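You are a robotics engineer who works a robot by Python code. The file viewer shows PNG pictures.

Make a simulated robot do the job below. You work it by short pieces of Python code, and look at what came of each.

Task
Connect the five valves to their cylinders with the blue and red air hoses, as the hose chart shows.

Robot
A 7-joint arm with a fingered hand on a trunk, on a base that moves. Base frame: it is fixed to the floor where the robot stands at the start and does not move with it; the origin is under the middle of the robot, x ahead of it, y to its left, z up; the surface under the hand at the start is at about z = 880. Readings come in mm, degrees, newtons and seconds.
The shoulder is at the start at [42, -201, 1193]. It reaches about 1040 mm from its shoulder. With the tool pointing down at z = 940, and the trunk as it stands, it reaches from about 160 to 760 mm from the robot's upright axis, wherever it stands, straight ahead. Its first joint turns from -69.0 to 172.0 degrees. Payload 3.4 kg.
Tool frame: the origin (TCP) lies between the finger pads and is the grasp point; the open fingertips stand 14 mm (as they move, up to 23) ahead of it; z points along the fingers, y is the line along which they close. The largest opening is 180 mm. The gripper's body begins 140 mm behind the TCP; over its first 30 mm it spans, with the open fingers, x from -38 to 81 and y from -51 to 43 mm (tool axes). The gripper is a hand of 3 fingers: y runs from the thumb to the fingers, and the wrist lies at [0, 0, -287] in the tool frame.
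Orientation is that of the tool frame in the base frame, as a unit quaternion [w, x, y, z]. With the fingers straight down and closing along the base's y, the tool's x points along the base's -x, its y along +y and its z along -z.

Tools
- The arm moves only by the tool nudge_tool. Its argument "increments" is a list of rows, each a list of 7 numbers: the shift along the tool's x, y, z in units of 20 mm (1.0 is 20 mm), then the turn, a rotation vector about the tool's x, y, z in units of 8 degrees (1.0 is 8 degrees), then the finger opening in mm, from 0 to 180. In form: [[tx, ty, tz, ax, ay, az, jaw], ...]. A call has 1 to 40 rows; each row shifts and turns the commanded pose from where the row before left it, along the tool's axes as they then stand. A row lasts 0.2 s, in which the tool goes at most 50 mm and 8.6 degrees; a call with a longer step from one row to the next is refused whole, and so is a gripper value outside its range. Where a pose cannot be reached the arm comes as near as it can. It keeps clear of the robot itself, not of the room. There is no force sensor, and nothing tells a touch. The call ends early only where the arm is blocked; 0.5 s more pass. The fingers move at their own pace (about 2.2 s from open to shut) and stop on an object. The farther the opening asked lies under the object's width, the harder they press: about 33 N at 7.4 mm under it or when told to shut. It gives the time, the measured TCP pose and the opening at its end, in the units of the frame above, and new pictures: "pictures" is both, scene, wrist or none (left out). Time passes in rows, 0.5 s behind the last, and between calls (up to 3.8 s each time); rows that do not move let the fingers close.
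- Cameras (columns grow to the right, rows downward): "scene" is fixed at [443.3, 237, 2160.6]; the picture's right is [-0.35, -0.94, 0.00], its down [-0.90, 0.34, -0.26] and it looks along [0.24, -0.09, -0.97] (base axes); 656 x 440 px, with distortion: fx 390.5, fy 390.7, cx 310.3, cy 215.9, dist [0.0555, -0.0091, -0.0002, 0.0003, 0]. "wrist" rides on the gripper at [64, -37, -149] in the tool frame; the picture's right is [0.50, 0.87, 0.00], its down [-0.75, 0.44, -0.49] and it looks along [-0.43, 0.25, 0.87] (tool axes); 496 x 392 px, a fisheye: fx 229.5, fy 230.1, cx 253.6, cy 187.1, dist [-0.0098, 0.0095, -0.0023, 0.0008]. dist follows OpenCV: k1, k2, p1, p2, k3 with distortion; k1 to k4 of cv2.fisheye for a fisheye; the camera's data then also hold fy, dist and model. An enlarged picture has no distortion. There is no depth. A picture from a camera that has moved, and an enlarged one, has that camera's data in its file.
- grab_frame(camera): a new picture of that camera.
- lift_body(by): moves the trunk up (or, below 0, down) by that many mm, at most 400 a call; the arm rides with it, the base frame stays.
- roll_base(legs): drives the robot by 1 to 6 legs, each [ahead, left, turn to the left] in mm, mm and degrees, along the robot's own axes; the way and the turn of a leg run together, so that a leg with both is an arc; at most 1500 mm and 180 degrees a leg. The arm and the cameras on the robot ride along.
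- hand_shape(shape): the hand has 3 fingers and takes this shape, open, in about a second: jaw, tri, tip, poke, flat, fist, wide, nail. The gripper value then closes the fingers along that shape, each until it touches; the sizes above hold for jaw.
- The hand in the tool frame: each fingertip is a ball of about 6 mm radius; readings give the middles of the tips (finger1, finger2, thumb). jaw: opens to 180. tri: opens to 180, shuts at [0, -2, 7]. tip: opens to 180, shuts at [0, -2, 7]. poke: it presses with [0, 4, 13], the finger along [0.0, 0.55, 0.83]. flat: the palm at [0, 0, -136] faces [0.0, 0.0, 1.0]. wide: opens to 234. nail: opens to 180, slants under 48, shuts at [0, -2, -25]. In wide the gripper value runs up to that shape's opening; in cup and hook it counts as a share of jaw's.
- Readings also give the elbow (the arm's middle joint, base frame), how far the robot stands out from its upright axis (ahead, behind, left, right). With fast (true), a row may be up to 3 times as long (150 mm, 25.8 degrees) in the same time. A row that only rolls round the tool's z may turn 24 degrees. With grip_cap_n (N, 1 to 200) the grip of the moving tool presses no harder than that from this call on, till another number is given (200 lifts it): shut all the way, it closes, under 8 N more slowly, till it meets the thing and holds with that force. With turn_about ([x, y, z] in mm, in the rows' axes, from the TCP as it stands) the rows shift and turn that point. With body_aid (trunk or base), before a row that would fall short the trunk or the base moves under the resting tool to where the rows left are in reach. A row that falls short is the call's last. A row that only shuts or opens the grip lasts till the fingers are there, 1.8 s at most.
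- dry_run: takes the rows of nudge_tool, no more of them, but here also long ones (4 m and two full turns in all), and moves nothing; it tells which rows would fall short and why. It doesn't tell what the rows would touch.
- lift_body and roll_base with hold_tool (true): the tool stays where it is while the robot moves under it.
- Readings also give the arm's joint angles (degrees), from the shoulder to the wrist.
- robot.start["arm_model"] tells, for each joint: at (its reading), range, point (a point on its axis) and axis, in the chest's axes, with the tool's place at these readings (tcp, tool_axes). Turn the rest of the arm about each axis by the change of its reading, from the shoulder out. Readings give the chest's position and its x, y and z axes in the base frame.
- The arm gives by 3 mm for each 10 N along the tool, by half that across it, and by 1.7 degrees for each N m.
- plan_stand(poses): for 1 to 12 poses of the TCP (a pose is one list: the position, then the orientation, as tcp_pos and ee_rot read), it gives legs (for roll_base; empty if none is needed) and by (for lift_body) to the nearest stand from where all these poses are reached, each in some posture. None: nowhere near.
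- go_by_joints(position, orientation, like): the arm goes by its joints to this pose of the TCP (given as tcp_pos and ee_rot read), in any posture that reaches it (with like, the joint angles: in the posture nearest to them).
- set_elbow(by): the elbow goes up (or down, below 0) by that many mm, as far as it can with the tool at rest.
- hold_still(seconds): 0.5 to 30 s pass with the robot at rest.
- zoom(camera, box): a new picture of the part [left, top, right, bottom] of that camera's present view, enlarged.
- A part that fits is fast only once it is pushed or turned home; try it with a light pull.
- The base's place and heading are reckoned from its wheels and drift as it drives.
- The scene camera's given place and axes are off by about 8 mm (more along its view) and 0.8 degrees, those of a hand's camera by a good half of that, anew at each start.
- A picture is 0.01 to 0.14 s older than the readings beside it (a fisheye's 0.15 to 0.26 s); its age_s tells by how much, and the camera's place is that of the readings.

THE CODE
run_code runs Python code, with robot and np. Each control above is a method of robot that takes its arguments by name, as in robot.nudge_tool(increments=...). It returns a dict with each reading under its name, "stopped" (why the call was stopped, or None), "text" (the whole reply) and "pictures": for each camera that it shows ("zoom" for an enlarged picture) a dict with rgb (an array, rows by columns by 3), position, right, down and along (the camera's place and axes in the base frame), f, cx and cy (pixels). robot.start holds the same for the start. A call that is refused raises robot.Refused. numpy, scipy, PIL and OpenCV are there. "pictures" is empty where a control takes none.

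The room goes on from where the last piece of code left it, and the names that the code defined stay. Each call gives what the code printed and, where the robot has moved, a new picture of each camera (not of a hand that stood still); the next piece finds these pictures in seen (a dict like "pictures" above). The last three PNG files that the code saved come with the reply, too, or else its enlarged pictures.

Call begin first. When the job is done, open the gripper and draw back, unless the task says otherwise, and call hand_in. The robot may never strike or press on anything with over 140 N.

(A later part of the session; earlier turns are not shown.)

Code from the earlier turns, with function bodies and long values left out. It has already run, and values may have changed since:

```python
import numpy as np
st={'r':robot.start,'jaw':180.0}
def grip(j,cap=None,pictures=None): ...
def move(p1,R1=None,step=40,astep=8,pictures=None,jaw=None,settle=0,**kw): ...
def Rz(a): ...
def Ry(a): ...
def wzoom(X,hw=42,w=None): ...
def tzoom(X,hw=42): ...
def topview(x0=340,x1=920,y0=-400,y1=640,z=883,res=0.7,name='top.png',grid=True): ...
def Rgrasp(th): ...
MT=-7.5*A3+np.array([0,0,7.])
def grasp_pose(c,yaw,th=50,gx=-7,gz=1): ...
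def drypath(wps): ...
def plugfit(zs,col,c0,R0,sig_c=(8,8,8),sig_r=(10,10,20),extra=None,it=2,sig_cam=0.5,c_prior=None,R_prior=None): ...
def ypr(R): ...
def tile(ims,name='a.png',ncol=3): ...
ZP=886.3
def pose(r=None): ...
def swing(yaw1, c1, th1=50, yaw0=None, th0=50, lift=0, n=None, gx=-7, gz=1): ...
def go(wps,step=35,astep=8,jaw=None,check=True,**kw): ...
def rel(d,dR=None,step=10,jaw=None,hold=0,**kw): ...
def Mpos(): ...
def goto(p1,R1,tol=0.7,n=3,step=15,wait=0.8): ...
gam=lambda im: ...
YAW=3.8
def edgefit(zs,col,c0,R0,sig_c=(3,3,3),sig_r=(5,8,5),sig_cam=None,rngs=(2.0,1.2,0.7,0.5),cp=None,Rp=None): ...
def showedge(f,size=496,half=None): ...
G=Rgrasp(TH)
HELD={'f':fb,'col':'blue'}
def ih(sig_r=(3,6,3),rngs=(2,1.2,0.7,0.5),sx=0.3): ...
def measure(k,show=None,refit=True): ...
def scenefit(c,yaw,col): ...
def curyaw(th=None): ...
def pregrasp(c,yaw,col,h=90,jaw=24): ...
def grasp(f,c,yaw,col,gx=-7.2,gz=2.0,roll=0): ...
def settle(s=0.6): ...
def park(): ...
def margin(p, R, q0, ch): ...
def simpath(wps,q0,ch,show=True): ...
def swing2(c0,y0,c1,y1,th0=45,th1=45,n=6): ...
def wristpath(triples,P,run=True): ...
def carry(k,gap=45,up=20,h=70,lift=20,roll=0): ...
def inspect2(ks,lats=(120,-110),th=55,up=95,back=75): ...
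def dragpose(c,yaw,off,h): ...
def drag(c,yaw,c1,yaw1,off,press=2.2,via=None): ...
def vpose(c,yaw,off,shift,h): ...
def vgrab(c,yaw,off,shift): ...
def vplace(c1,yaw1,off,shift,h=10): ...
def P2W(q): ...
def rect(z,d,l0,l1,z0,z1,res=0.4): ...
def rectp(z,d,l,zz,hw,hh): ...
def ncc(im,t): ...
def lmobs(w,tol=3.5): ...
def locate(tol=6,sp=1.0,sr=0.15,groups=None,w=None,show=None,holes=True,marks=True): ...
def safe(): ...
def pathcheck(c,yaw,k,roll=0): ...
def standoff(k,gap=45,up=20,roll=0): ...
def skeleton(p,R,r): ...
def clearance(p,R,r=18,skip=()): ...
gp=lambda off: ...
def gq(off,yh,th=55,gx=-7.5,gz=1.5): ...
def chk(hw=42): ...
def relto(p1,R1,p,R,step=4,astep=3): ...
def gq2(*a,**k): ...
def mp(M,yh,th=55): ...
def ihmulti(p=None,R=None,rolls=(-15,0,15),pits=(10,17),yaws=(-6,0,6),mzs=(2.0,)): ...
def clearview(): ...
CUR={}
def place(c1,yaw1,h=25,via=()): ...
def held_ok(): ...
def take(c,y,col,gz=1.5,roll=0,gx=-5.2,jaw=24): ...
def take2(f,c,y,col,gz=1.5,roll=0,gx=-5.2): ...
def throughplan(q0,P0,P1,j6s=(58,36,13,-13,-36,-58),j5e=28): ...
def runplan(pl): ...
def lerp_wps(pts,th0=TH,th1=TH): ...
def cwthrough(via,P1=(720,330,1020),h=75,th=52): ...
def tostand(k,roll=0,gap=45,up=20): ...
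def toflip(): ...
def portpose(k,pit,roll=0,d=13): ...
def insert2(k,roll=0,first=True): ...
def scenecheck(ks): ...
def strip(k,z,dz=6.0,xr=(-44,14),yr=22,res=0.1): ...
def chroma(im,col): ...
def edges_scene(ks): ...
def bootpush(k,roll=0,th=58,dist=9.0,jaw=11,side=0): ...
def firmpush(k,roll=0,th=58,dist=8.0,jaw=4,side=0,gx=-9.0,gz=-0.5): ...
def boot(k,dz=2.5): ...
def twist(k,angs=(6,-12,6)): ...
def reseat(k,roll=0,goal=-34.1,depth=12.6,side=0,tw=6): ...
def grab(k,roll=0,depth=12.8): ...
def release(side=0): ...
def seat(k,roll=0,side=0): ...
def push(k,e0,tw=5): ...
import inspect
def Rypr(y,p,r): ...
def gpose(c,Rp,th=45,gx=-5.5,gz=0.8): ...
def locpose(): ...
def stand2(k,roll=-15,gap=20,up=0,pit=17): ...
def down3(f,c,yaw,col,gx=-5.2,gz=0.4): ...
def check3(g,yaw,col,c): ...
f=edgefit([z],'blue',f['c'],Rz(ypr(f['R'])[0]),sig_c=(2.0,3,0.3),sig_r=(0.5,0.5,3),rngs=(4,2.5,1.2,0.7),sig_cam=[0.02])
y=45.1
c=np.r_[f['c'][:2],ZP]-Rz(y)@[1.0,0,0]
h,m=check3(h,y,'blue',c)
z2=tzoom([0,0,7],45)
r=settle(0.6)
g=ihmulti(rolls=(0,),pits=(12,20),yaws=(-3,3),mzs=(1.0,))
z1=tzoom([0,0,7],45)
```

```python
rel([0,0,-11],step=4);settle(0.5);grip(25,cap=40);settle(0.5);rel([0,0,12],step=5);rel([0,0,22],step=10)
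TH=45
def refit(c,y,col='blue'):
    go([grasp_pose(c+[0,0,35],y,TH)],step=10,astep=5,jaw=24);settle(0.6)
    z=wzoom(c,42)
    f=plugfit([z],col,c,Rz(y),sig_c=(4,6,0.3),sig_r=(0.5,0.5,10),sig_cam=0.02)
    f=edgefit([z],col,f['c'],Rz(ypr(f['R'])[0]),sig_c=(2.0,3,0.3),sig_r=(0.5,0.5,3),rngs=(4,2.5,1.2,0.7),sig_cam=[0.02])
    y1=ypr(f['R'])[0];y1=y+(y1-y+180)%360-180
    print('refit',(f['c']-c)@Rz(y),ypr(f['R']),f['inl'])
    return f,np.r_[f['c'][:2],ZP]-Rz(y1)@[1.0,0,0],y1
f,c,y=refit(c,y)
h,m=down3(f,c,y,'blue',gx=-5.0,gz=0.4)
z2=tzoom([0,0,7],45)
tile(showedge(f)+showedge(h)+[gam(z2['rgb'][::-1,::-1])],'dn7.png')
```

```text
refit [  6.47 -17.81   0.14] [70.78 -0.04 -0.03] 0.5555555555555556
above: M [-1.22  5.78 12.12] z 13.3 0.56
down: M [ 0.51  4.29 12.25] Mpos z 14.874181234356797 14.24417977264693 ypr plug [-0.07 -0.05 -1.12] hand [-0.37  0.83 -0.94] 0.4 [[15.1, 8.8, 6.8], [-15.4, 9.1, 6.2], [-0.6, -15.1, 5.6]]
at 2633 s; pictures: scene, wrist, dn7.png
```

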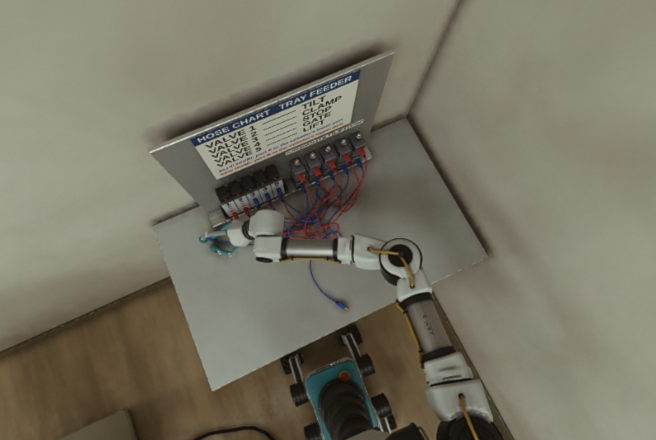

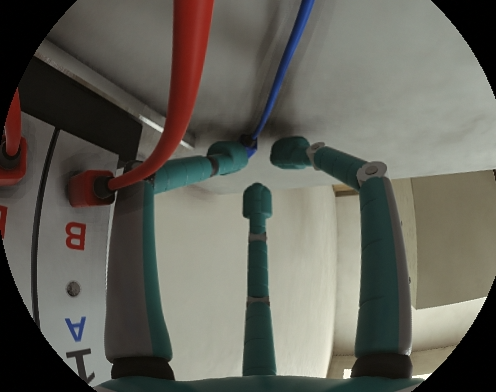

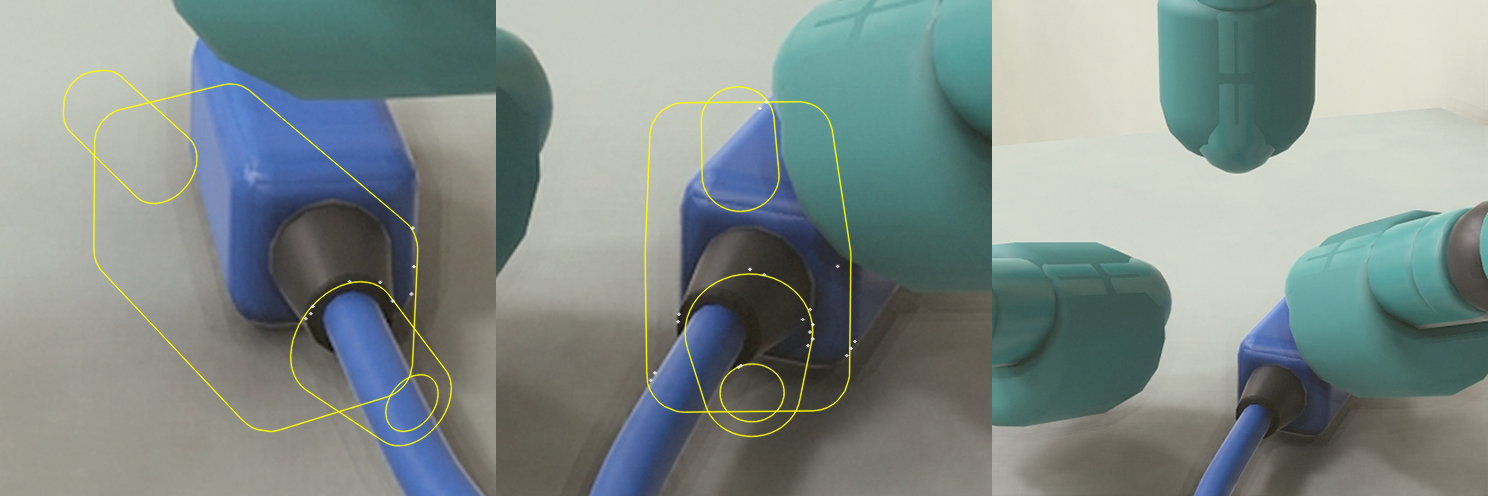

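```python
rel([0,0,14],step=5);st['yaw']=70.8
go([grasp_pose([770,470,925],55,45),grasp_pose([760,460,990],35,45)],step=12,astep=5);st['yaw']=35
go(swing(10,[715,240,1040],th1=40,th0=45,yaw0=35,lift=20),step=25);st['yaw']=10;settle(0.6)
im=topview(640,900,200,600,res=0.45,name='top10.png')
c,y,g=scenefit([803,455],40,'blue')
```

```text
scene fit [812.3  459.22 886.3 ] 50.7 0.81 150
at 2640 s; pictures: scene, wrist, top10.png
```

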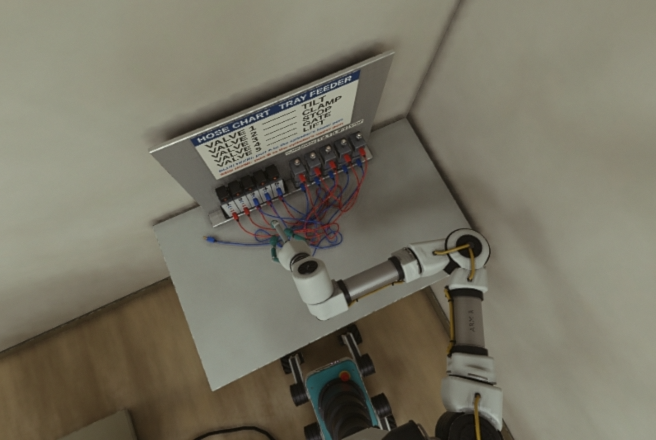

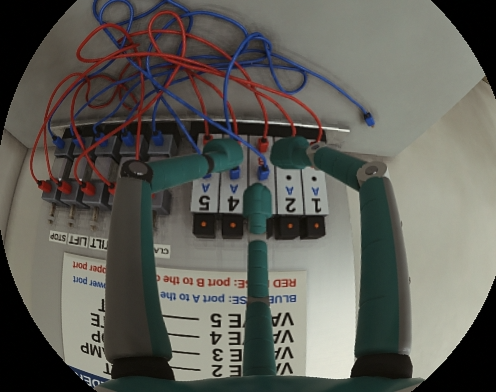

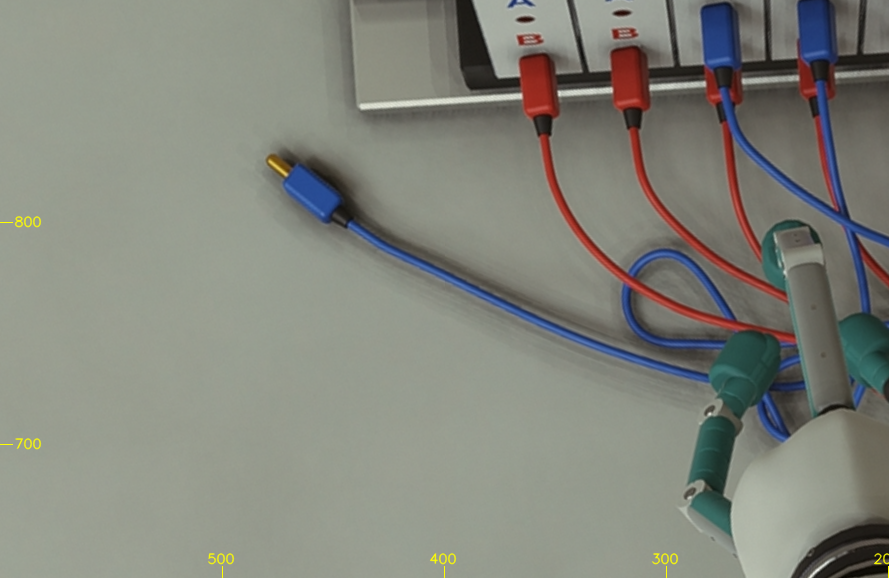

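```python
edges_scene([5,6])
for yy in (50.7,45): print(yy,clearance(*grasp_pose(c,yy,45,-5,1),18),clearance(*grasp_pose(c+[0,0,35],yy,45,-5,1),18))
go(swing(30,[770,440,1000],th1=45,th0=40,yaw0=10,lift=25),step=25,jaw=24);st['yaw']=30
go([grasp_pose(c+[-15,5,60],46,45)],step=15);st['yaw']=46
y=48.0
goto(*grasp_pose(c+[0,0,35],y,TH),tol=1.0,n=2);st['yaw']=y
z=wzoom(c,42);d=Rz(y)[:,0]
f=edgefit([z],'blue',c+1.0*d,Rz(50.7),sig_c=(2.0,3,0.3),sig_r=(0.5,0.5,2),rngs=(4,2.5,1.2,0.7),sig_cam=[0.02])
print((f['c']-c)@Rz(y),ypr(f['R']),f['inl'],f['n'])
tile(showedge(f),'dn8.png')
```

```text
1B front edge -2.2 boot end -34.2 y -1.8
2B front edge -1.6 boot end -33.9 y -0.0
50.7 ('1B', np.float64(15.5), 'face', np.float64(17.3)) ('1B', np.float64(15.4), 'face', np.float64(17.3))
45 ('1B', np.float64(23.3), 'face', np.float64(16.4)) ('1B', np.float64(22.0), 'face', np.float64(16.4))
[-0.84  2.44 -0.8 ] [50.89  0.    0.16] 0.80625 [{'body': 93, 'pin': 12, 'base': 27, 'hose': 28}]
at 2647 s; pictures: scene, wrist, dn8.png
```

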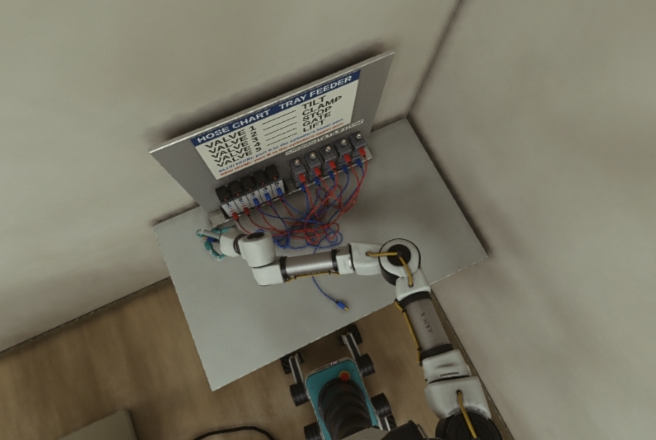

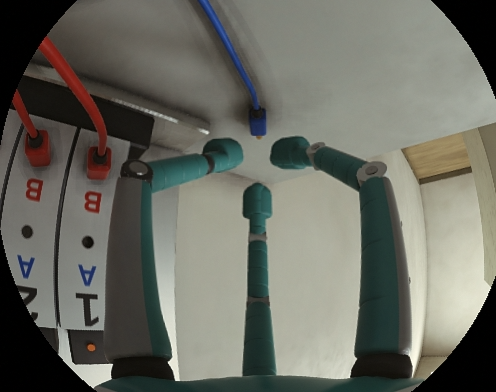

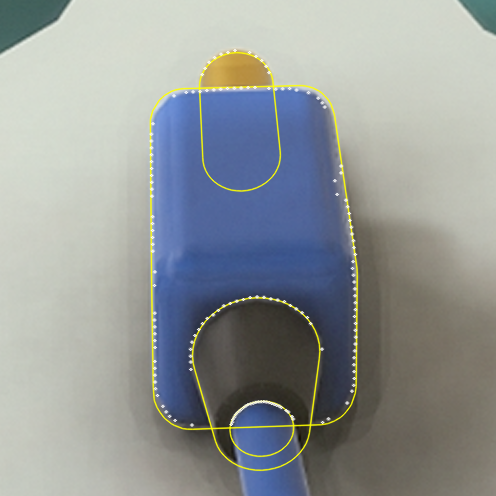

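```python
y=50.8;st['yaw']=y
h,m=down3(f,c,y,'blue',gx=-5.0,gz=0.2)
assert h['inl']>0.65 and abs(m[1])<2
z2=tzoom([0,0,7],45)
rel(Rz(y)@[np.clip(-5.2-m[0],-1.5,1.5),0,0]+[0,0,-1.5],step=2,jaw=21);r=settle(0.5);print(r['fingertips'])
grip(11,cap=40);r=settle(0.5);print(r['fingertips'])
rel([0,0,13],step=4);r=settle(0.6);print('held',r['grip_width'],r['fingertips'])
HELD.update(col='blue',gx=-6.0,hist=[])
g=ihmulti(rolls=(0,),pits=(3,12,19),yaws=(0,))
z1=tzoom([0,0,7],45)
tile([gam(z2['rgb'][::-1,::-1])]+showedge(g)+[gam(z1['rgb'][::-1,::-1])],'dn9.png')
```

```text
above: M [-4.67 -0.61 12.8 ] z 12.0 0.78
down: M [-4.39 -1.69  3.03] Mpos z 2.3600841791388802 3.1461303885048437 ypr plug [ 0.08 -0.23  0.06] hand [-0.36  0.04 -0.14] 0.84 [[15.1, 8.8, 6.8], [-15.4, 9.1, 6.2], [0.2, -18.4, 7.1]]
[[14.8, 9.2, 6.4], [-14.0, 8.8, 8.2], [-0.7, -16.0, 7.9]]
[[10.8, 7.5, 6.8], [-5.0, 3.0, 5.1], [-0.4, -10.5, 6.2]]
held 14.3 [[11.9, 5.9, 6.7], [-4.1, 2.7, 4.0], [0.6, -12.3, 6.5]]
multi 51 lat -0.4 {'M_in_plug': array([-6.38, -0.61,  1.62]), 'ypr': array([  1.58, -12.34,  -7.99]), 'tip': array([31.25,  1.24, -8.57]), 'inl': 0.93, 'sd': array([0.14, 0.17, 0.31, 1.19, 0.4 , 0.55]), 'n': [{'body': 17, 'base': 29, 'hose': 30}]}
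at 2656 s; pictures: scene, wrist, dn9.png
```

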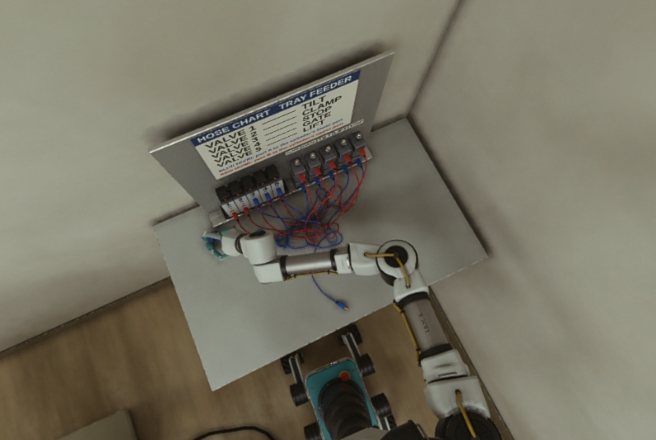

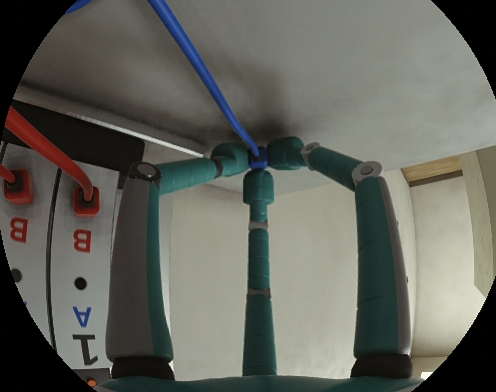

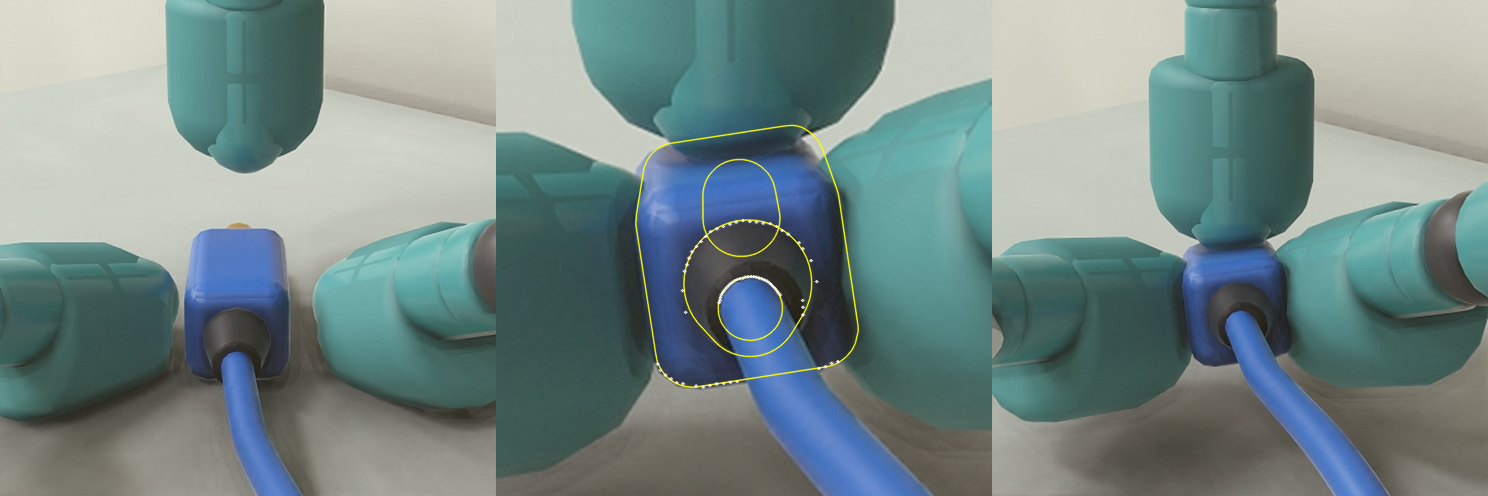

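```python
def holdinfo(g): 
    m=(MT-g['c'])@g['R'];a=ypr(G@g['R']);return m,a
go([grasp_pose([790,452,915],44,45,-6,2),grasp_pose([770,425,935],34,48,-6,2)],step=12,astep=5);st['yaw']=34;r=settle(0.5)
g=ih();m,a=holdinfo(g);print('mid',m,a,round(g['inl'],2),r['fingertips'])
assert held_ok() and m[2]<2.6
pit=float(np.clip(-a[1],8,20))
go([grasp_pose([768,385,975],18,53,-6,2),stand2(0,gap=35,pit=pit),stand2(0,gap=14,pit=pit)],step=16,astep=6);st['yaw']=YAW;r=settle(0.6);print(r['fingertips'],held_ok())
g=ih(rngs=(3,2,1.2,0.7,0.5));m,a=holdinfo(g);print('stand',m,a,round(g['inl'],2),g['n'])
p,R,f,e,a=measure(0)
tile(showedge(f),'in0b.png',4)
```

```text
mid [-6.01 -1.48  0.78] [ 2.13 -9.98 -5.09] 0.88 [[12.0, 7.4, 5.7], [-5.3, 2.6, 5.0], [0.1, -11.0, 5.4]]
[[11.9, 7.4, 6.5], [-3.9, 2.7, 4.5], [0.1, -11.0, 5.4]] True
stand [-6.01 -1.47  0.92] [  2.75 -10.35  -3.59] 0.92 [{'body': 18, 'base': 35, 'hose': 32}]
  tip [-14.33   3.01  -0.25] y/p [ 2.93 -0.76] | nh (0, 3) rms 0.05 d [-0.18 -0.49  0.35] | inhand [  2.98 -10.21  -2.62] M [-4.35 -1.55  0.52] inl 0.91 [[17, 33, 29], [8, 2, 23]] pin 2
at 2662 s; pictures: scene, wrist, in0b.png
```

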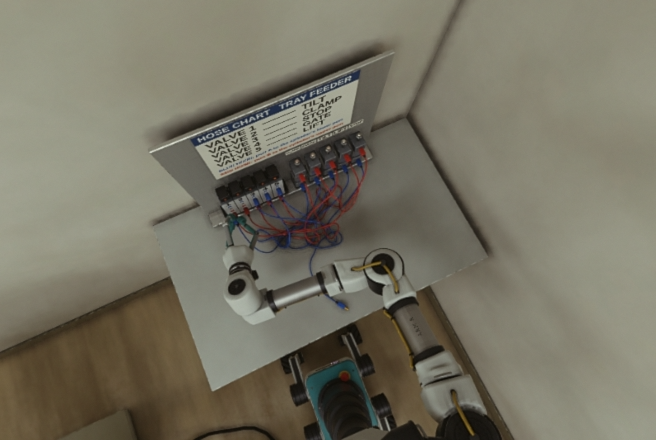

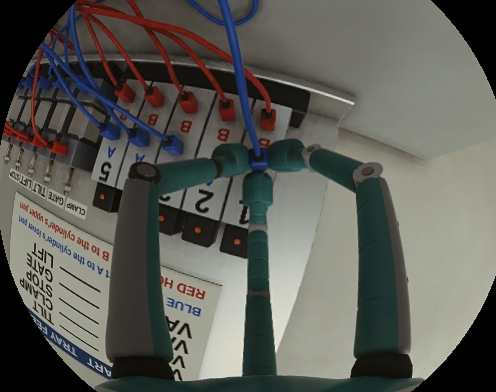

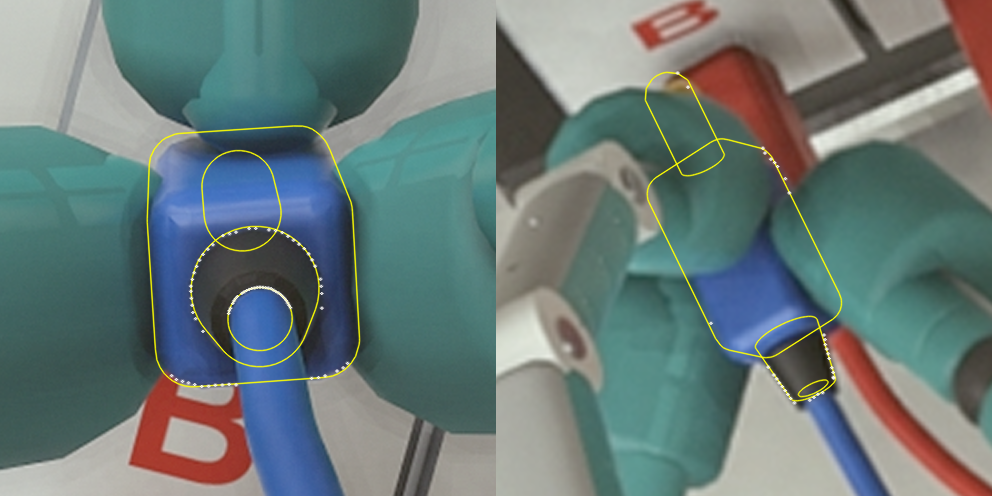

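```python
ok,ims=insert2(0,roll=-15)
print(ok)
tile(ims,'in0c.png',4)
```

```text
tip [-14.7    3.04  -0.14] y/p [ 2.94 -0.73] | nh (0, 3) rms 0.05 d [-0.18 -0.49  0.35] | inhand [  2.99 -10.18  -2.73] M [-3.98 -1.56  0.42] inl 0.87 [[18, 34, 32], [9, 4, 25]] pin 4
  tip [-13.03   0.24  -1.29] y/p [-0.36 -0.99] | nh (0, 3) rms 0.13 d [0.28 0.28 0.77] | inhand [  2.93 -11.56  -3.83] M [-3.88 -1.62  0.5 ] inl 0.89 [[16, 36, 31], [10, 7, 25]] pin 7
  tip [-12.18   0.19  -1.14] y/p [-0.81 -1.97] | nh (0, 4) rms 0.24 d [ 1.02 -0.8  -0.06] | inhand [  2.82 -12.69  -3.4 ] M [-3.95 -1.54  0.73] inl 0.81 [[16, 36, 30], [5, 7, 19]] pin 7
aligned [-12.16   0.31  -0.  ] [-0.5  -1.49]
  tip [-12.43   0.12  -1.67] y/p [-0.94 -2.67] | nh (0, 4) rms 0.24 d [ 1.02 -0.8  -0.06] | inhand [  2.89 -13.41  -3.75] M [-3.74 -1.59  0.88] inl 0.88 [[8, 36, 30], [12, 4, 24]] pin 4
  tip [-2.49 -1.46  0.35] y/p [-0.66  0.91] | nh (0, 4) rms 0.13 d [-0.23  0.19 -0.64] | inhand [  2.36 -12.66  -2.8 ] M [-3.54 -1.63  0.56] inl 0.90 [[13, 39, 32], [9, 4, 25]] pin 4
  tip [-3.28  0.9  -0.07] y/p [-0.08  0.78] | nh (0, 4) rms 0.14 d [0.64 0.46 0.17] | inhand [  2.99 -12.61  -2.87] M [-3.95 -1.64  0.62] inl 0.80 [[17, 38, 29], [10, 7, 26]] pin 7
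aligned [-3.28  0.75  0.03] [-0.16 -0.19]
  tip [-3.48  0.86 -0.11] y/p [-0.15  0.7 ] | nh (0, 4) rms 0.14 d [0.64 0.46 0.16] | inhand [  2.95 -12.7   -4.02] M [-3.76 -1.64  0.59] inl 0.84 [[14, 35, 31], [8, 8, 21]] pin 8
  tip [-3.27  0.1  -0.11] y/p [-0.59  0.86] | nh (0, 4) rms 0.19 d [ 0.71 -0.34 -0.21] | inhand [  2.46 -12.63  -3.84] M [-4.03 -1.62  0.6 ] inl 0.86 [[18, 34, 31], [10, 5, 26]] pin 5
fine [-3.27 -0.01  0.18]
  tip [ 5.48  1.77 -1.65] y/p [ 1.58 -2.5 ] | nh (0, 4) rms 0.14 d [-0.2   0.03 -1.54] | inhand [  5.47 -15.3   -1.83] M [-3.71 -1.97  1.14] inl 0.86 [[17, 33, 32], [2, 23]] pin 0
    entered cmd 6.5 M [-24.08  -0.55   1.35]
   rear offset [0.6  0.36]
  tip [12.64  0.76 -1.06] y/p [ 0.04 -3.33] | nh (1, 3) rms 0.29 d [ 0.09 -0.31 -0.86] | inhand [  4.19 -16.6   -2.32] M [-2.48 -0.69  2.21] inl 0.84 [[13, 39, 31], [2, 15]] pin 2
    wiggled cmd 18.5 M [-15.66   0.79   2.91]
  tip [14.56  0.91 -1.09] y/p [ 0.81 -2.57] | nh (1, 3) rms 0.16 d [-0.07 -0.33  0.01] | inhand [  4.57 -15.67  -1.44] M [-1.54 -0.81  2.22] inl 0.87 [[11, 40, 32], [2, 2, 21]] pin 2
    twisted cmd 19.5 M [-12.84   0.41   2.5 ]
  tip [14.35  0.73 -0.91] y/p [ 0.58 -1.71] | nh (1, 3) rms 0.30 d [0.01 0.15 0.06] | inhand [  4.01 -15.23  -0.31] M [-2.4  -0.96  1.75] inl 0.93 [[12, 38, 33], [2, 23]] pin 0
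    pulled cmd 13.0 M [-13.98   0.     1.89]
  tip [15.    1.01 -1.07] y/p [ 1.3  -1.78] | nh (0, 3) rms 0.13 d [-0.08 -0.19 -0.19] | inhand [  5.06 -14.51   2.7 ] M [-2.16 -0.79  2.13] inl 0.89 [[15, 39, 33], [1, 25]] pin 1
    home cmd 20.0 M [-13.07   0.1    2.05]
boot -33.7
True
at 2694 s; pictures: scene, wrist, in0c.png
```

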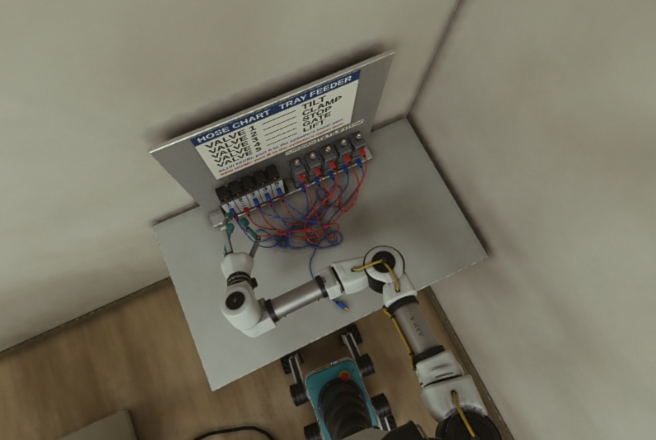

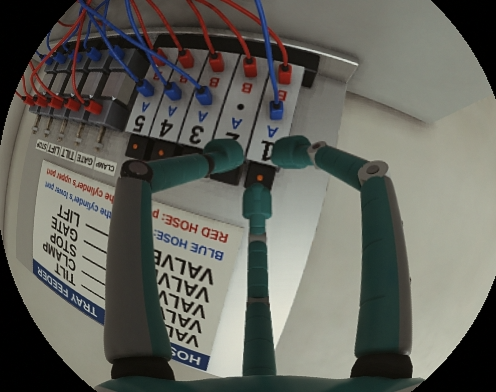

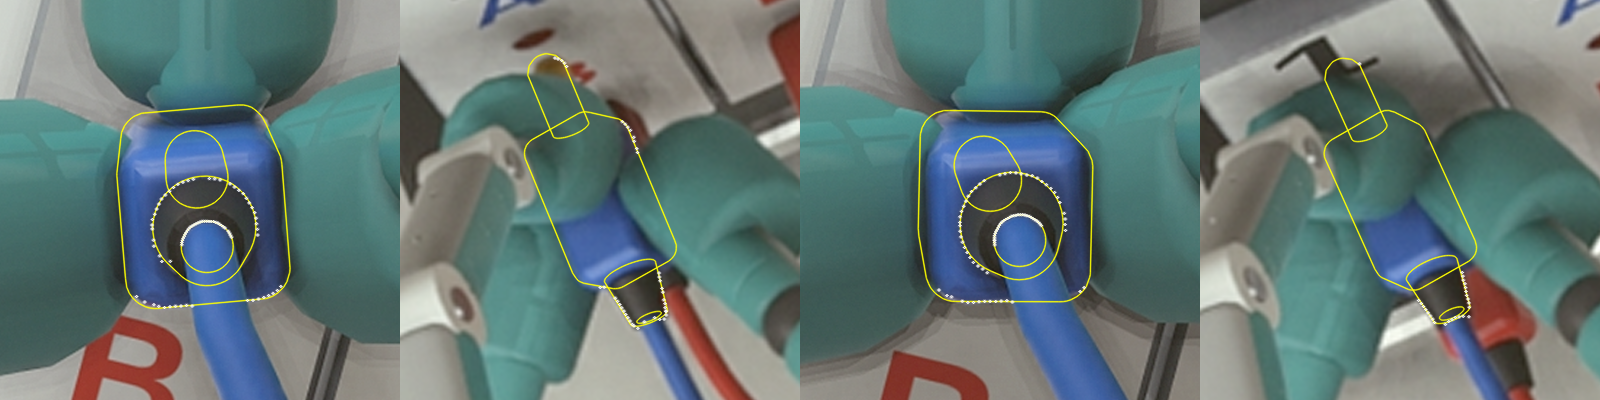

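```python
go([grasp_pose([760,420,1070],12,48),grasp_pose([740,500,1070],20,45)],step=25,jaw=24);st['yaw']=20;settle(0.8)
ims=edges_scene([0,5,2]);tile(ims,'e0.png')
im=topview(400,900,-100,480,res=0.55,name='top11.png')
```

```text
1A front edge -1.6 boot end -33.9 y -0.6
1B front edge 3.9 boot end -34.2 y -2.4
3A front edge -1.7 boot end -34.2 y -0.1
at 2697 s; pictures: scene, wrist, e0.png, top11.png
```

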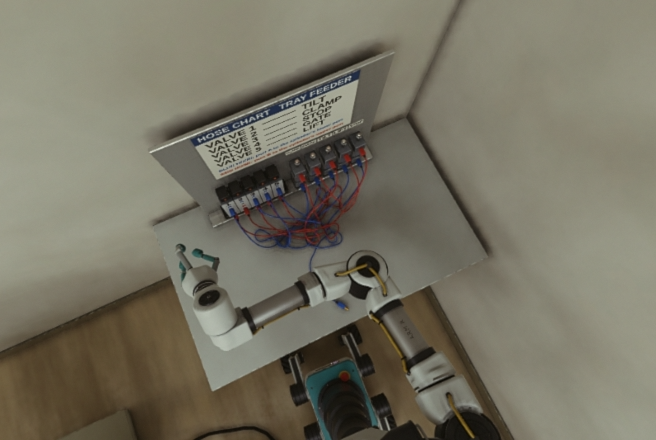

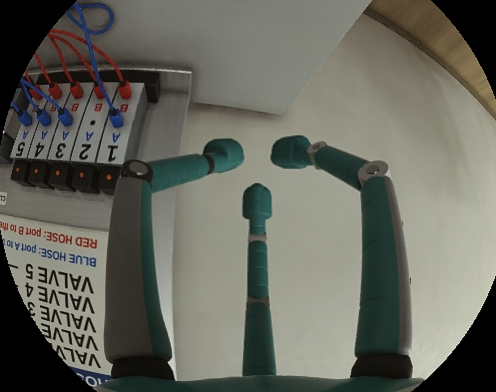

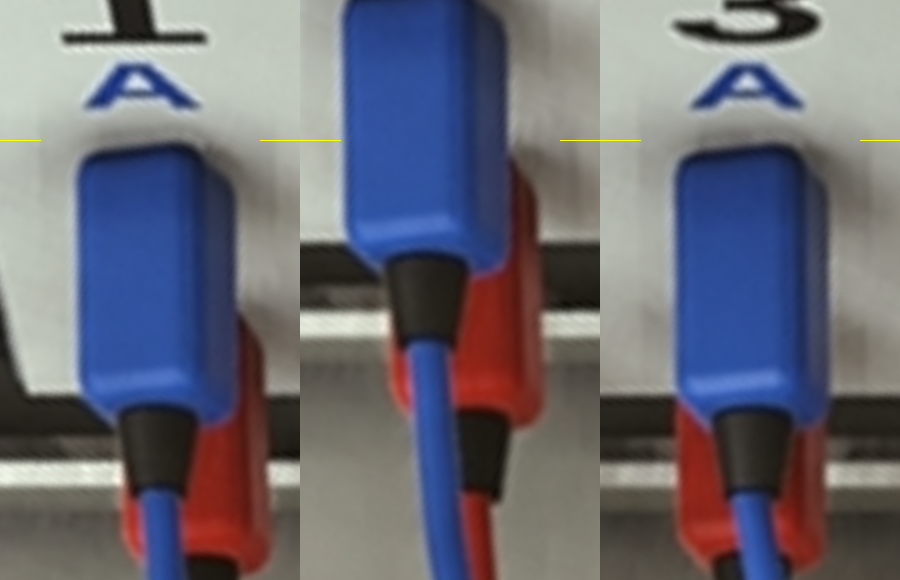

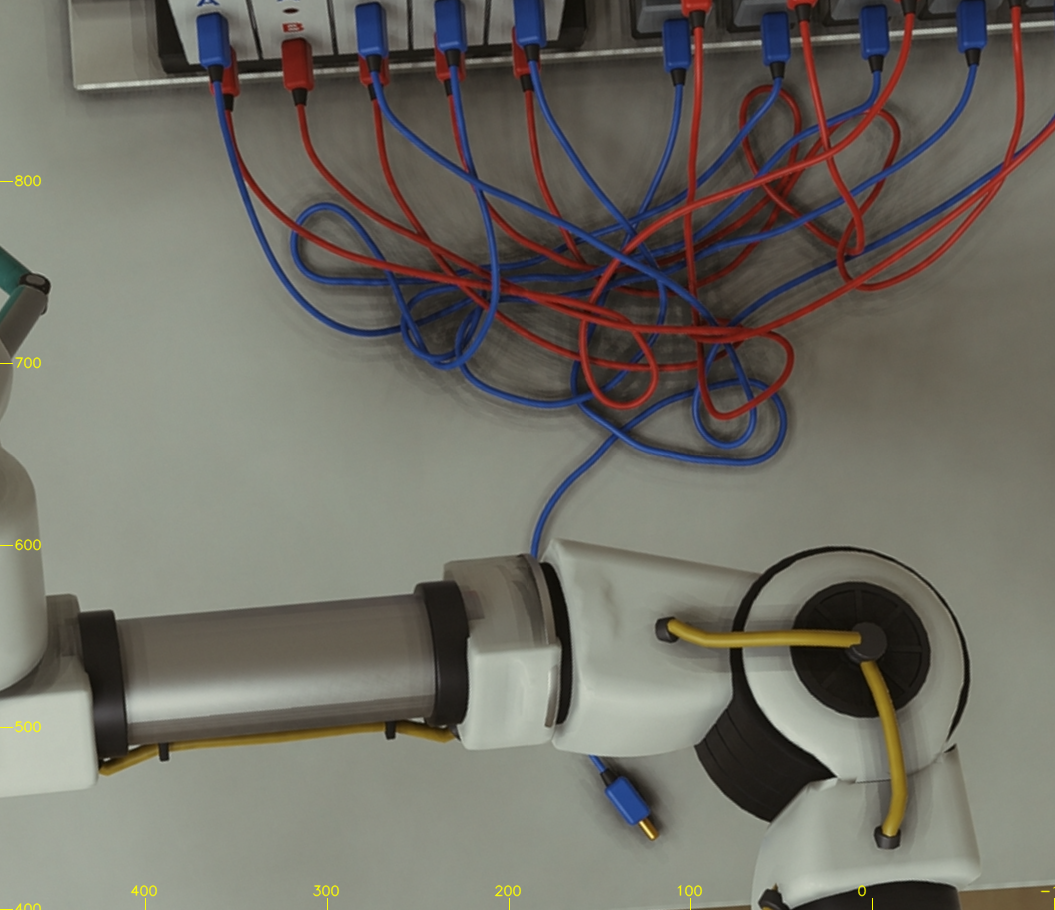

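```python
toflip()
print(st['r']['joint angles'],st['r']['elbow'])
c,y=CUR['b9']
print(drypath(swing(y,c+[0,0,90],th1=TH,th0=TH,yaw0=curyaw())+[grasp_pose(c,y,TH)]))
```

```text
[ 64.  42. -84. 126.  19. -50.  -1.] M [ 709.  319. 1059.] ypr [42. 16. -0.] elbow [ 407. -193. 1162.] wrist [ 522.  149. 1210.]
[ 61.  50. -87. 125.  10. -28.  -1.] M [ 692.  307. 1058.] ypr [52. 24. -0.] elbow [ 367. -235. 1164.] wrist [ 524.   94. 1170.]
[ 60.  55. -88. 120.   2. -10.   3.] M [ 676.  295. 1056.] ypr [59. 29. -0.] elbow [ 344. -255. 1168.] wrist [ 533.   54. 1143.]
[ 59.  56. -88. 111.  -7.  13.   8.] M [ 660.  284. 1055.] ypr [71. 34. -0.] elbow [ 336. -262. 1172.] wrist [ 566.   13. 1121.]
[ 61.  54. -87.  99. -15.  36.  14.] M [ 644.  272. 1054.] ypr [84. 34. -0.] elbow [ 350. -252. 1172.] wrist [ 616.  -14. 1115.]
[ 64.  48. -84.  85. -24.  58.  20.] M [ 629.  260. 1052.] ypr [99. 31. -0.] elbow [ 380. -226. 1171.] wrist [ 673.  -21. 1128.]
[ 66.  42. -81.  75. -32.  76.  22.] M [ 614.  249. 1050.] ypr [112.  26.  -0.] elbow [ 412. -193. 1173.] wrist [ 719.   -6. 1152.]
  -> [64.2, 41.8, -84.0, 126.8, 18.5, -51.0, -1.1] [-16.1, 9.0, 7.0]
  -> [59.3, 49.8, -84.6, 125.4, 10.9, -29.5, -3.2] [-16.1, 9.0, 7.0]
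  -> [58.4, 54.6, -87.0, 121.2, 3.0, -11.3, 0.7] [-16.1, 9.0, 7.0]
  -> [59.2, 56.5, -87.9, 111.6, -6.9, 12.4, 8.0] [-16.1, 9.0, 7.0]
  -> [60.8, 54.3, -86.6, 99.6, -15.3, 35.3, 14.7] [-16.1, 9.0, 7.0]
  -> [63.2, 48.8, -83.5, 86.5, -24.2, 57.4, 20.3] [-16.1, 9.0, 7.0]
  -> [65.9, 42.3, -80.3, 75.7, -32.7, 75.5, 22.3] [-16.1, 9.0, 7.0]
-247.89236030992072
[65.9, 42.3, -80.3, 75.7, -32.7, 75.5, 22.3] [412.1, -191.8, 1172.8]
every row is in reach
at 2709 s; pictures: scene, wrist
```

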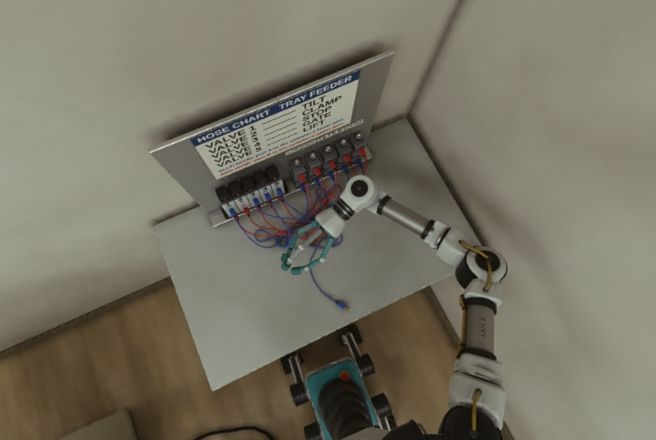

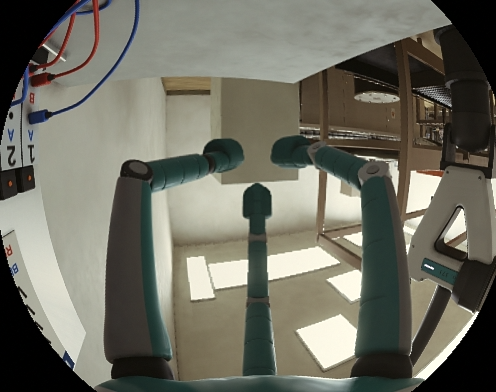

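```python
c,y,g=scenefit(*CUR['b9'],'blue')
pre=swing(y,c+[0,0,90],th1=TH,th0=TH,yaw0=curyaw())+[grasp_pose(c,y,TH)]
for via in ([([470,200,915],-175),([500,290,915],-210),([545,380,915],-240),([590,450,915],-258)],
            [([470,200,915],-175),([500,290,915],-205),([530,370,915],-225),([560,440,915],-240)]):
    w=lerp_wps([(c+[0,0,25],y)]+via,45,45)
    print(drypath(pre+w)[:400])
```

```text
scene fit [459.71 135.64 886.3 ] -142.4 0.98 149
every row is in reach
every row is in reach
at 2709 s; pictures: scene, wrist, 7171_zoom.png
```

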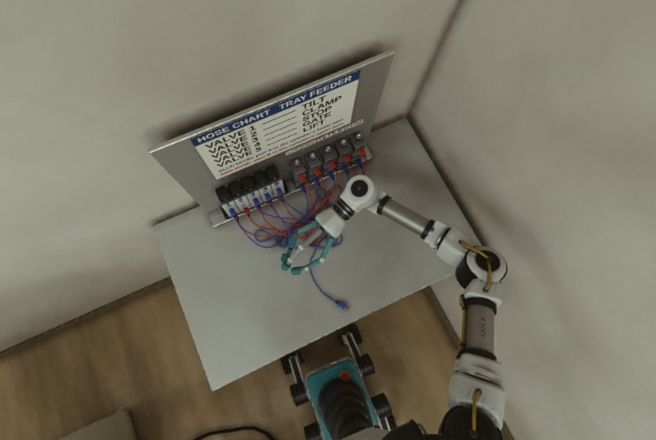

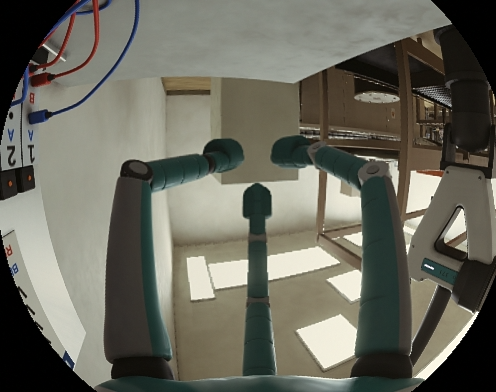

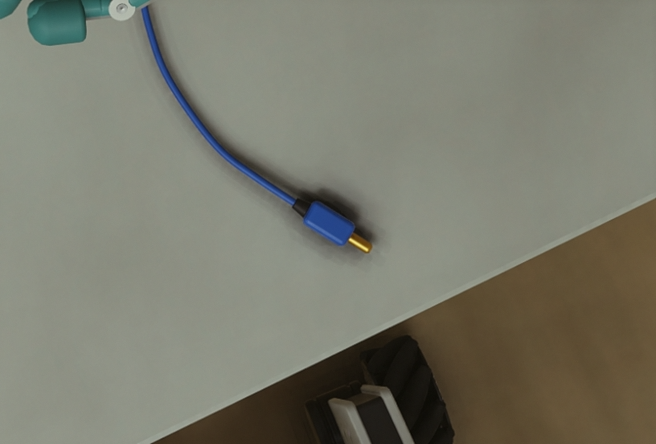

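```python
def pick3(f,c,y,col='blue',gx=-5.4):
    h,m=down3(f,c,y,col,gx=gx,gz=0.2)
    assert h['inl']>0.6 and abs(m[1])<2.2,'bad'
    z2=tzoom([0,0,7],45)
    rel(Rz(y)@[np.clip(gx-0.2-m[0],-1.5,1.5),0,0]+[0,0,-np.clip(m[2]-1.3,0.3,2.5)],step=2,jaw=21);r=settle(0.5);print(r['fingertips'])
    grip(11,cap=40);r=settle(0.5);print(r['fingertips'])
    rel([0,0,13],step=4);r=settle(0.6);print('held',r['grip_width'],r['fingertips'])
    HELD.update(col=col,gx=-5.8,hist=[])
    g=ihmulti(rolls=(0,),pits=(3,12,19),yaws=(0,))
    return [gam(z2['rgb'][::-1,::-1])]+showedge(g)
f=pregrasp(c,y,'blue');print(st['r']['elbow']);assert f['inl']>0.6
ims=pick3(f,c,y)
tile(showedge(f)+ims,'p9a.png')
```

```text
wrist fit [ 5.08 -0.09 -0.31] [-0.12  0.46 -0.07] 0.8 [{'body': 111, 'pin': 13, 'base': 24, 'hose': 28}] [91.9, 15.8, -119.4, 80.7, -65.7, 102.7, -37.1]
[508.4, -36.3, 1285.4]
above: M [-7.04  0.46 12.33] z 11.4 0.76
down: M [-6.91 -1.8   3.23] Mpos z 2.186894159394228 1.8450632035154513 ypr plug [-0.43  0.11  0.52] hand [ 0.01  0.34 -0.09] 0.79 [[16.2, 9.7, 6.9], [-16.1, 9.0, 7.0], [0.4, -16.7, 7.0]]
[[13.2, 7.3, 6.1], [-13.4, 7.9, 7.0], [0.0, -13.5, 6.2]]
[[-3.0, 7.7, 4.2], [-10.4, 1.5, 6.9], [-0.2, -12.4, 7.1]]
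held 10.5 [[13.7, 7.1, 8.6], [-9.8, 6.5, 7.9], [0.3, -12.7, 8.1]]
multi 7 lat -1.1 {'M_in_plug': array([-5.81,  0.27, -0.07]), 'ypr': array([  0.72, -23.41,   4.2 ]), 'tip': array([ 29.22,   0.09, -12.6 ]), 'inl': 0.83, 'sd': array([0.79, 0.69, 0.49, 4.75, 4.91, 2.85]), 'n': [{'body': 4, 'base': 8}]}
at 2727 s; pictures: scene, wrist, p9a.png
```

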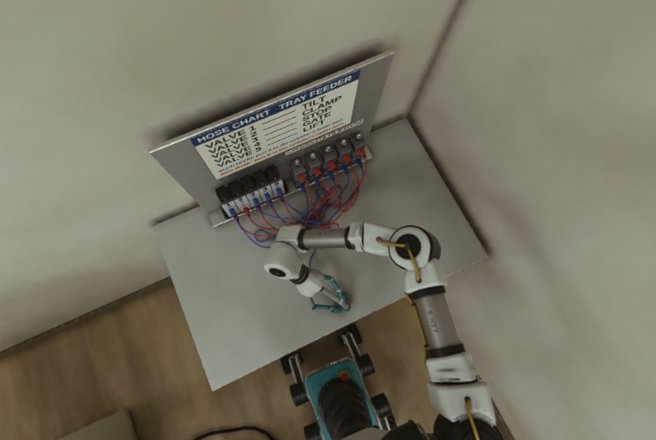

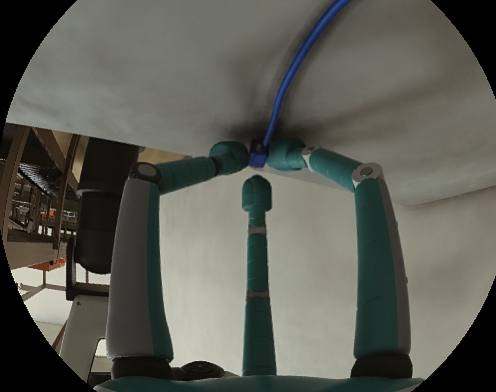

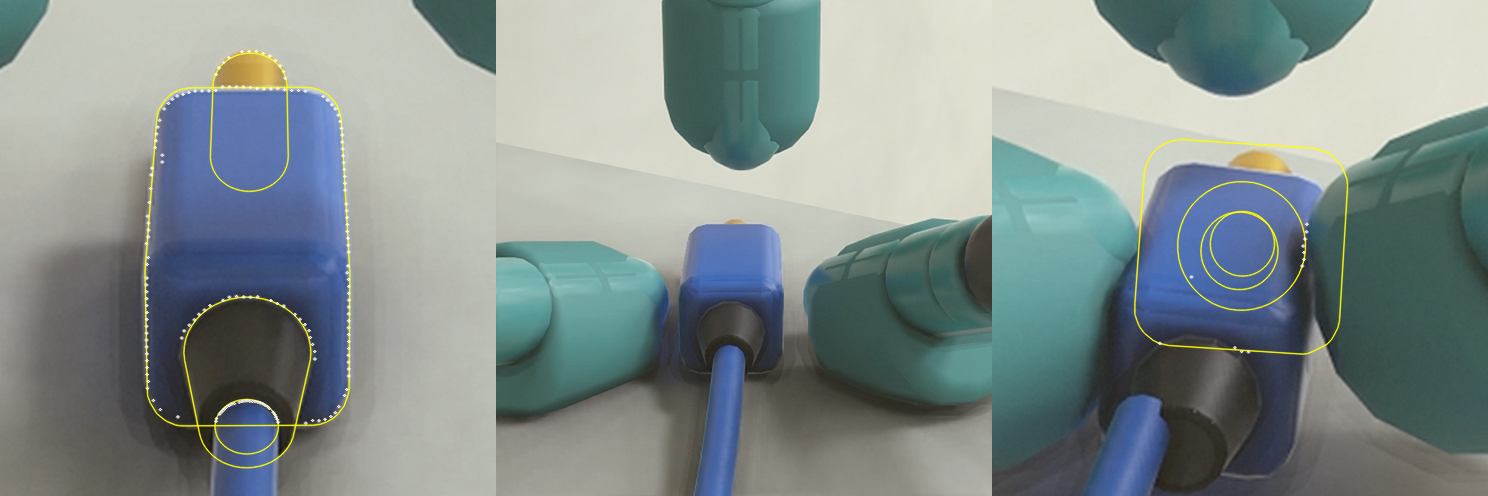

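```python
z1=tzoom([0,0,7],45);print(settle(0.5)['fingertips']);z1b=tzoom([0,0,7],45)
rel([0,0,-7],step=3);settle(0.5);grip(26,cap=40);settle(0.5);z2=tzoom([0,0,7],45);rel([0,0,12],step=5);rel([0,0,22],step=10);settle(0.6)
z3=wzoom(c,50)
tile([gam(z['rgb'][::-1,::-1]) for z in (z1,z1b,z2,z3)],'p9b.png',4)
```

```text
[[10.0, 8.0, 8.0], [-9.8, 6.5, 7.9], [0.3, -12.7, 8.1]]
at 2734 s; pictures: scene, wrist, p9b.png
```

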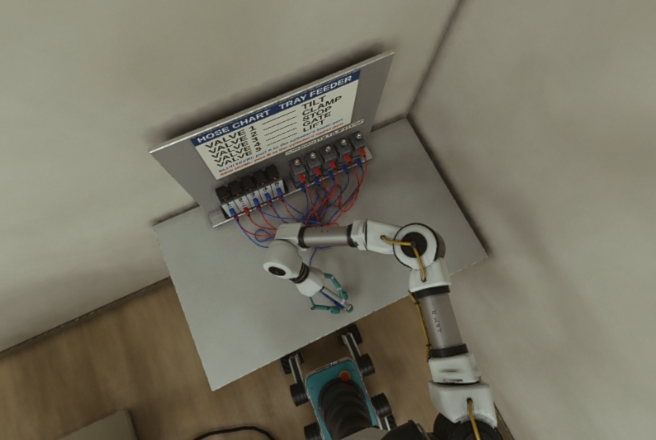

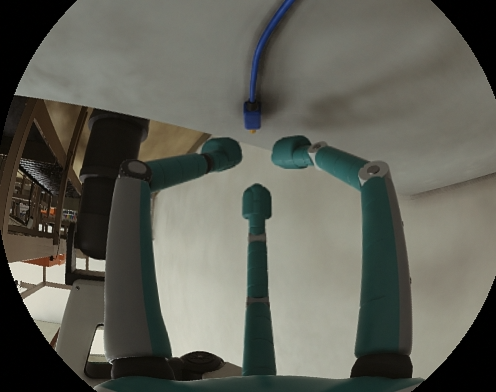

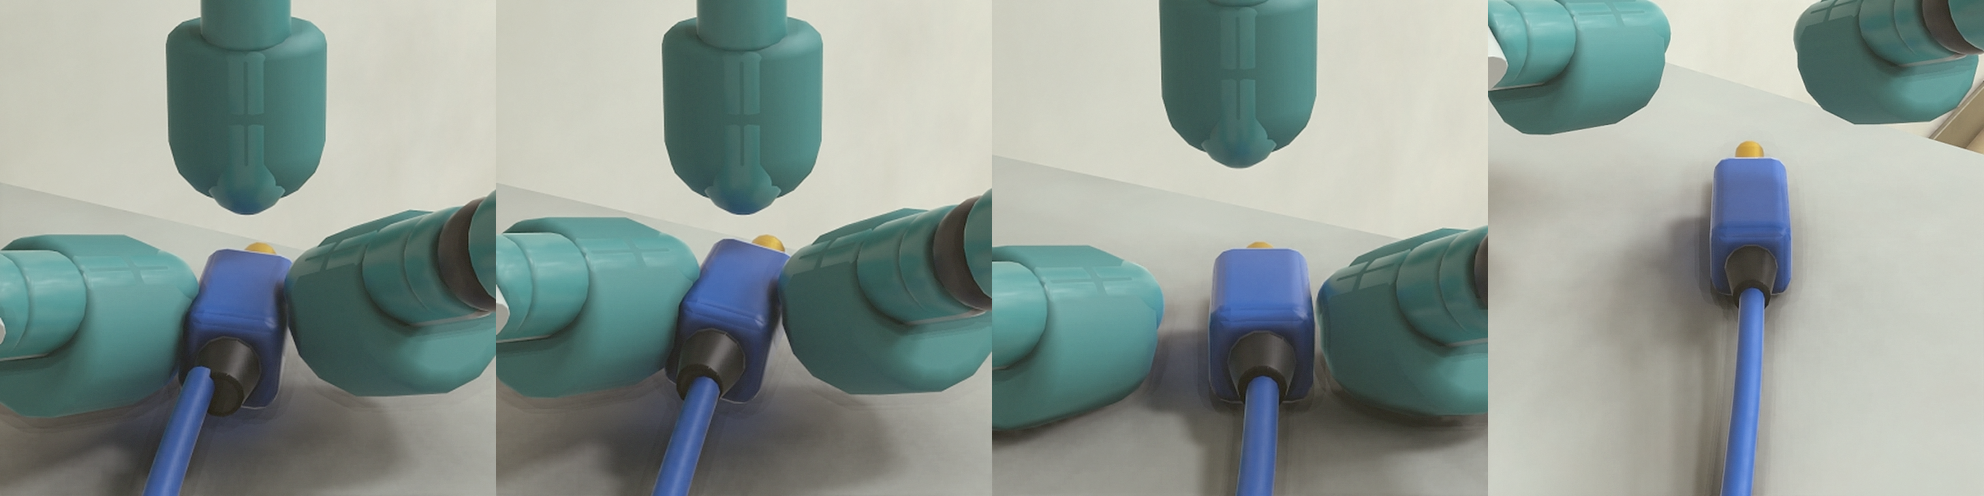

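```python
f,c,y=refit(c+Rz(y)@[3,-3,0],y)
assert f['inl']>0.7
c=c-Rz(y)@[1.0,0,0]
ims=grasp(f,c,y,'blue',gz=0.8,gx=-5.2);HELD['gx']=-6.0
g=ihmulti(rolls=(0,),pits=(3,12,19),yaws=(0,))
tile(showedge(f)+ims[:1]+showedge(g),'p9c.png')
```

```text
refit [-2.07 -0.88 -0.73] [-142.47    0.05   -0.14] 0.7621951219512195
above: M [-6.46 -0.25 14.32] z 13.3 0.75
down 2.0793842479885143 1.7454721918591076 [[14.6, 9.7, 6.8], [-16.4, 9.1, 6.9], [-0.2, -17.4, 5.9]]
held 14.8 [[9.5, 6.0, 6.1], [-1.9, 0.6, 2.5], [0.4, -12.9, 6.0]]
{'M_in_plug': array([-8.13, -0.12,  2.82]), 'ypr': array([ -2.5 , -14.83,   0.4 ]), 'tip': array([ 32.24,  -1.27, -11.46]), 'inl': 0.85, 'sd': array([0.16, 0.19, 0.31, 1.63, 0.44, 0.6 ]), 'n': [{'body': 16, 'base': 26, 'hose': 31}]}
multi 49 lat 0.5 {'M_in_plug': array([-6.14, -0.04,  2.54]), 'ypr': array([ -2.68, -14.88,  -0.89]), 'tip': array([ 30.38,  -1.43, -10.71]), 'inl': 0.99, 'sd': array([0.15, 0.2 , 0.29, 1.38, 0.4 , 0.62]), 'n': [{'body': 21, 'base': 22, 'hose': 32}]}
at 2743 s; pictures: scene, wrist, p9c.png
```

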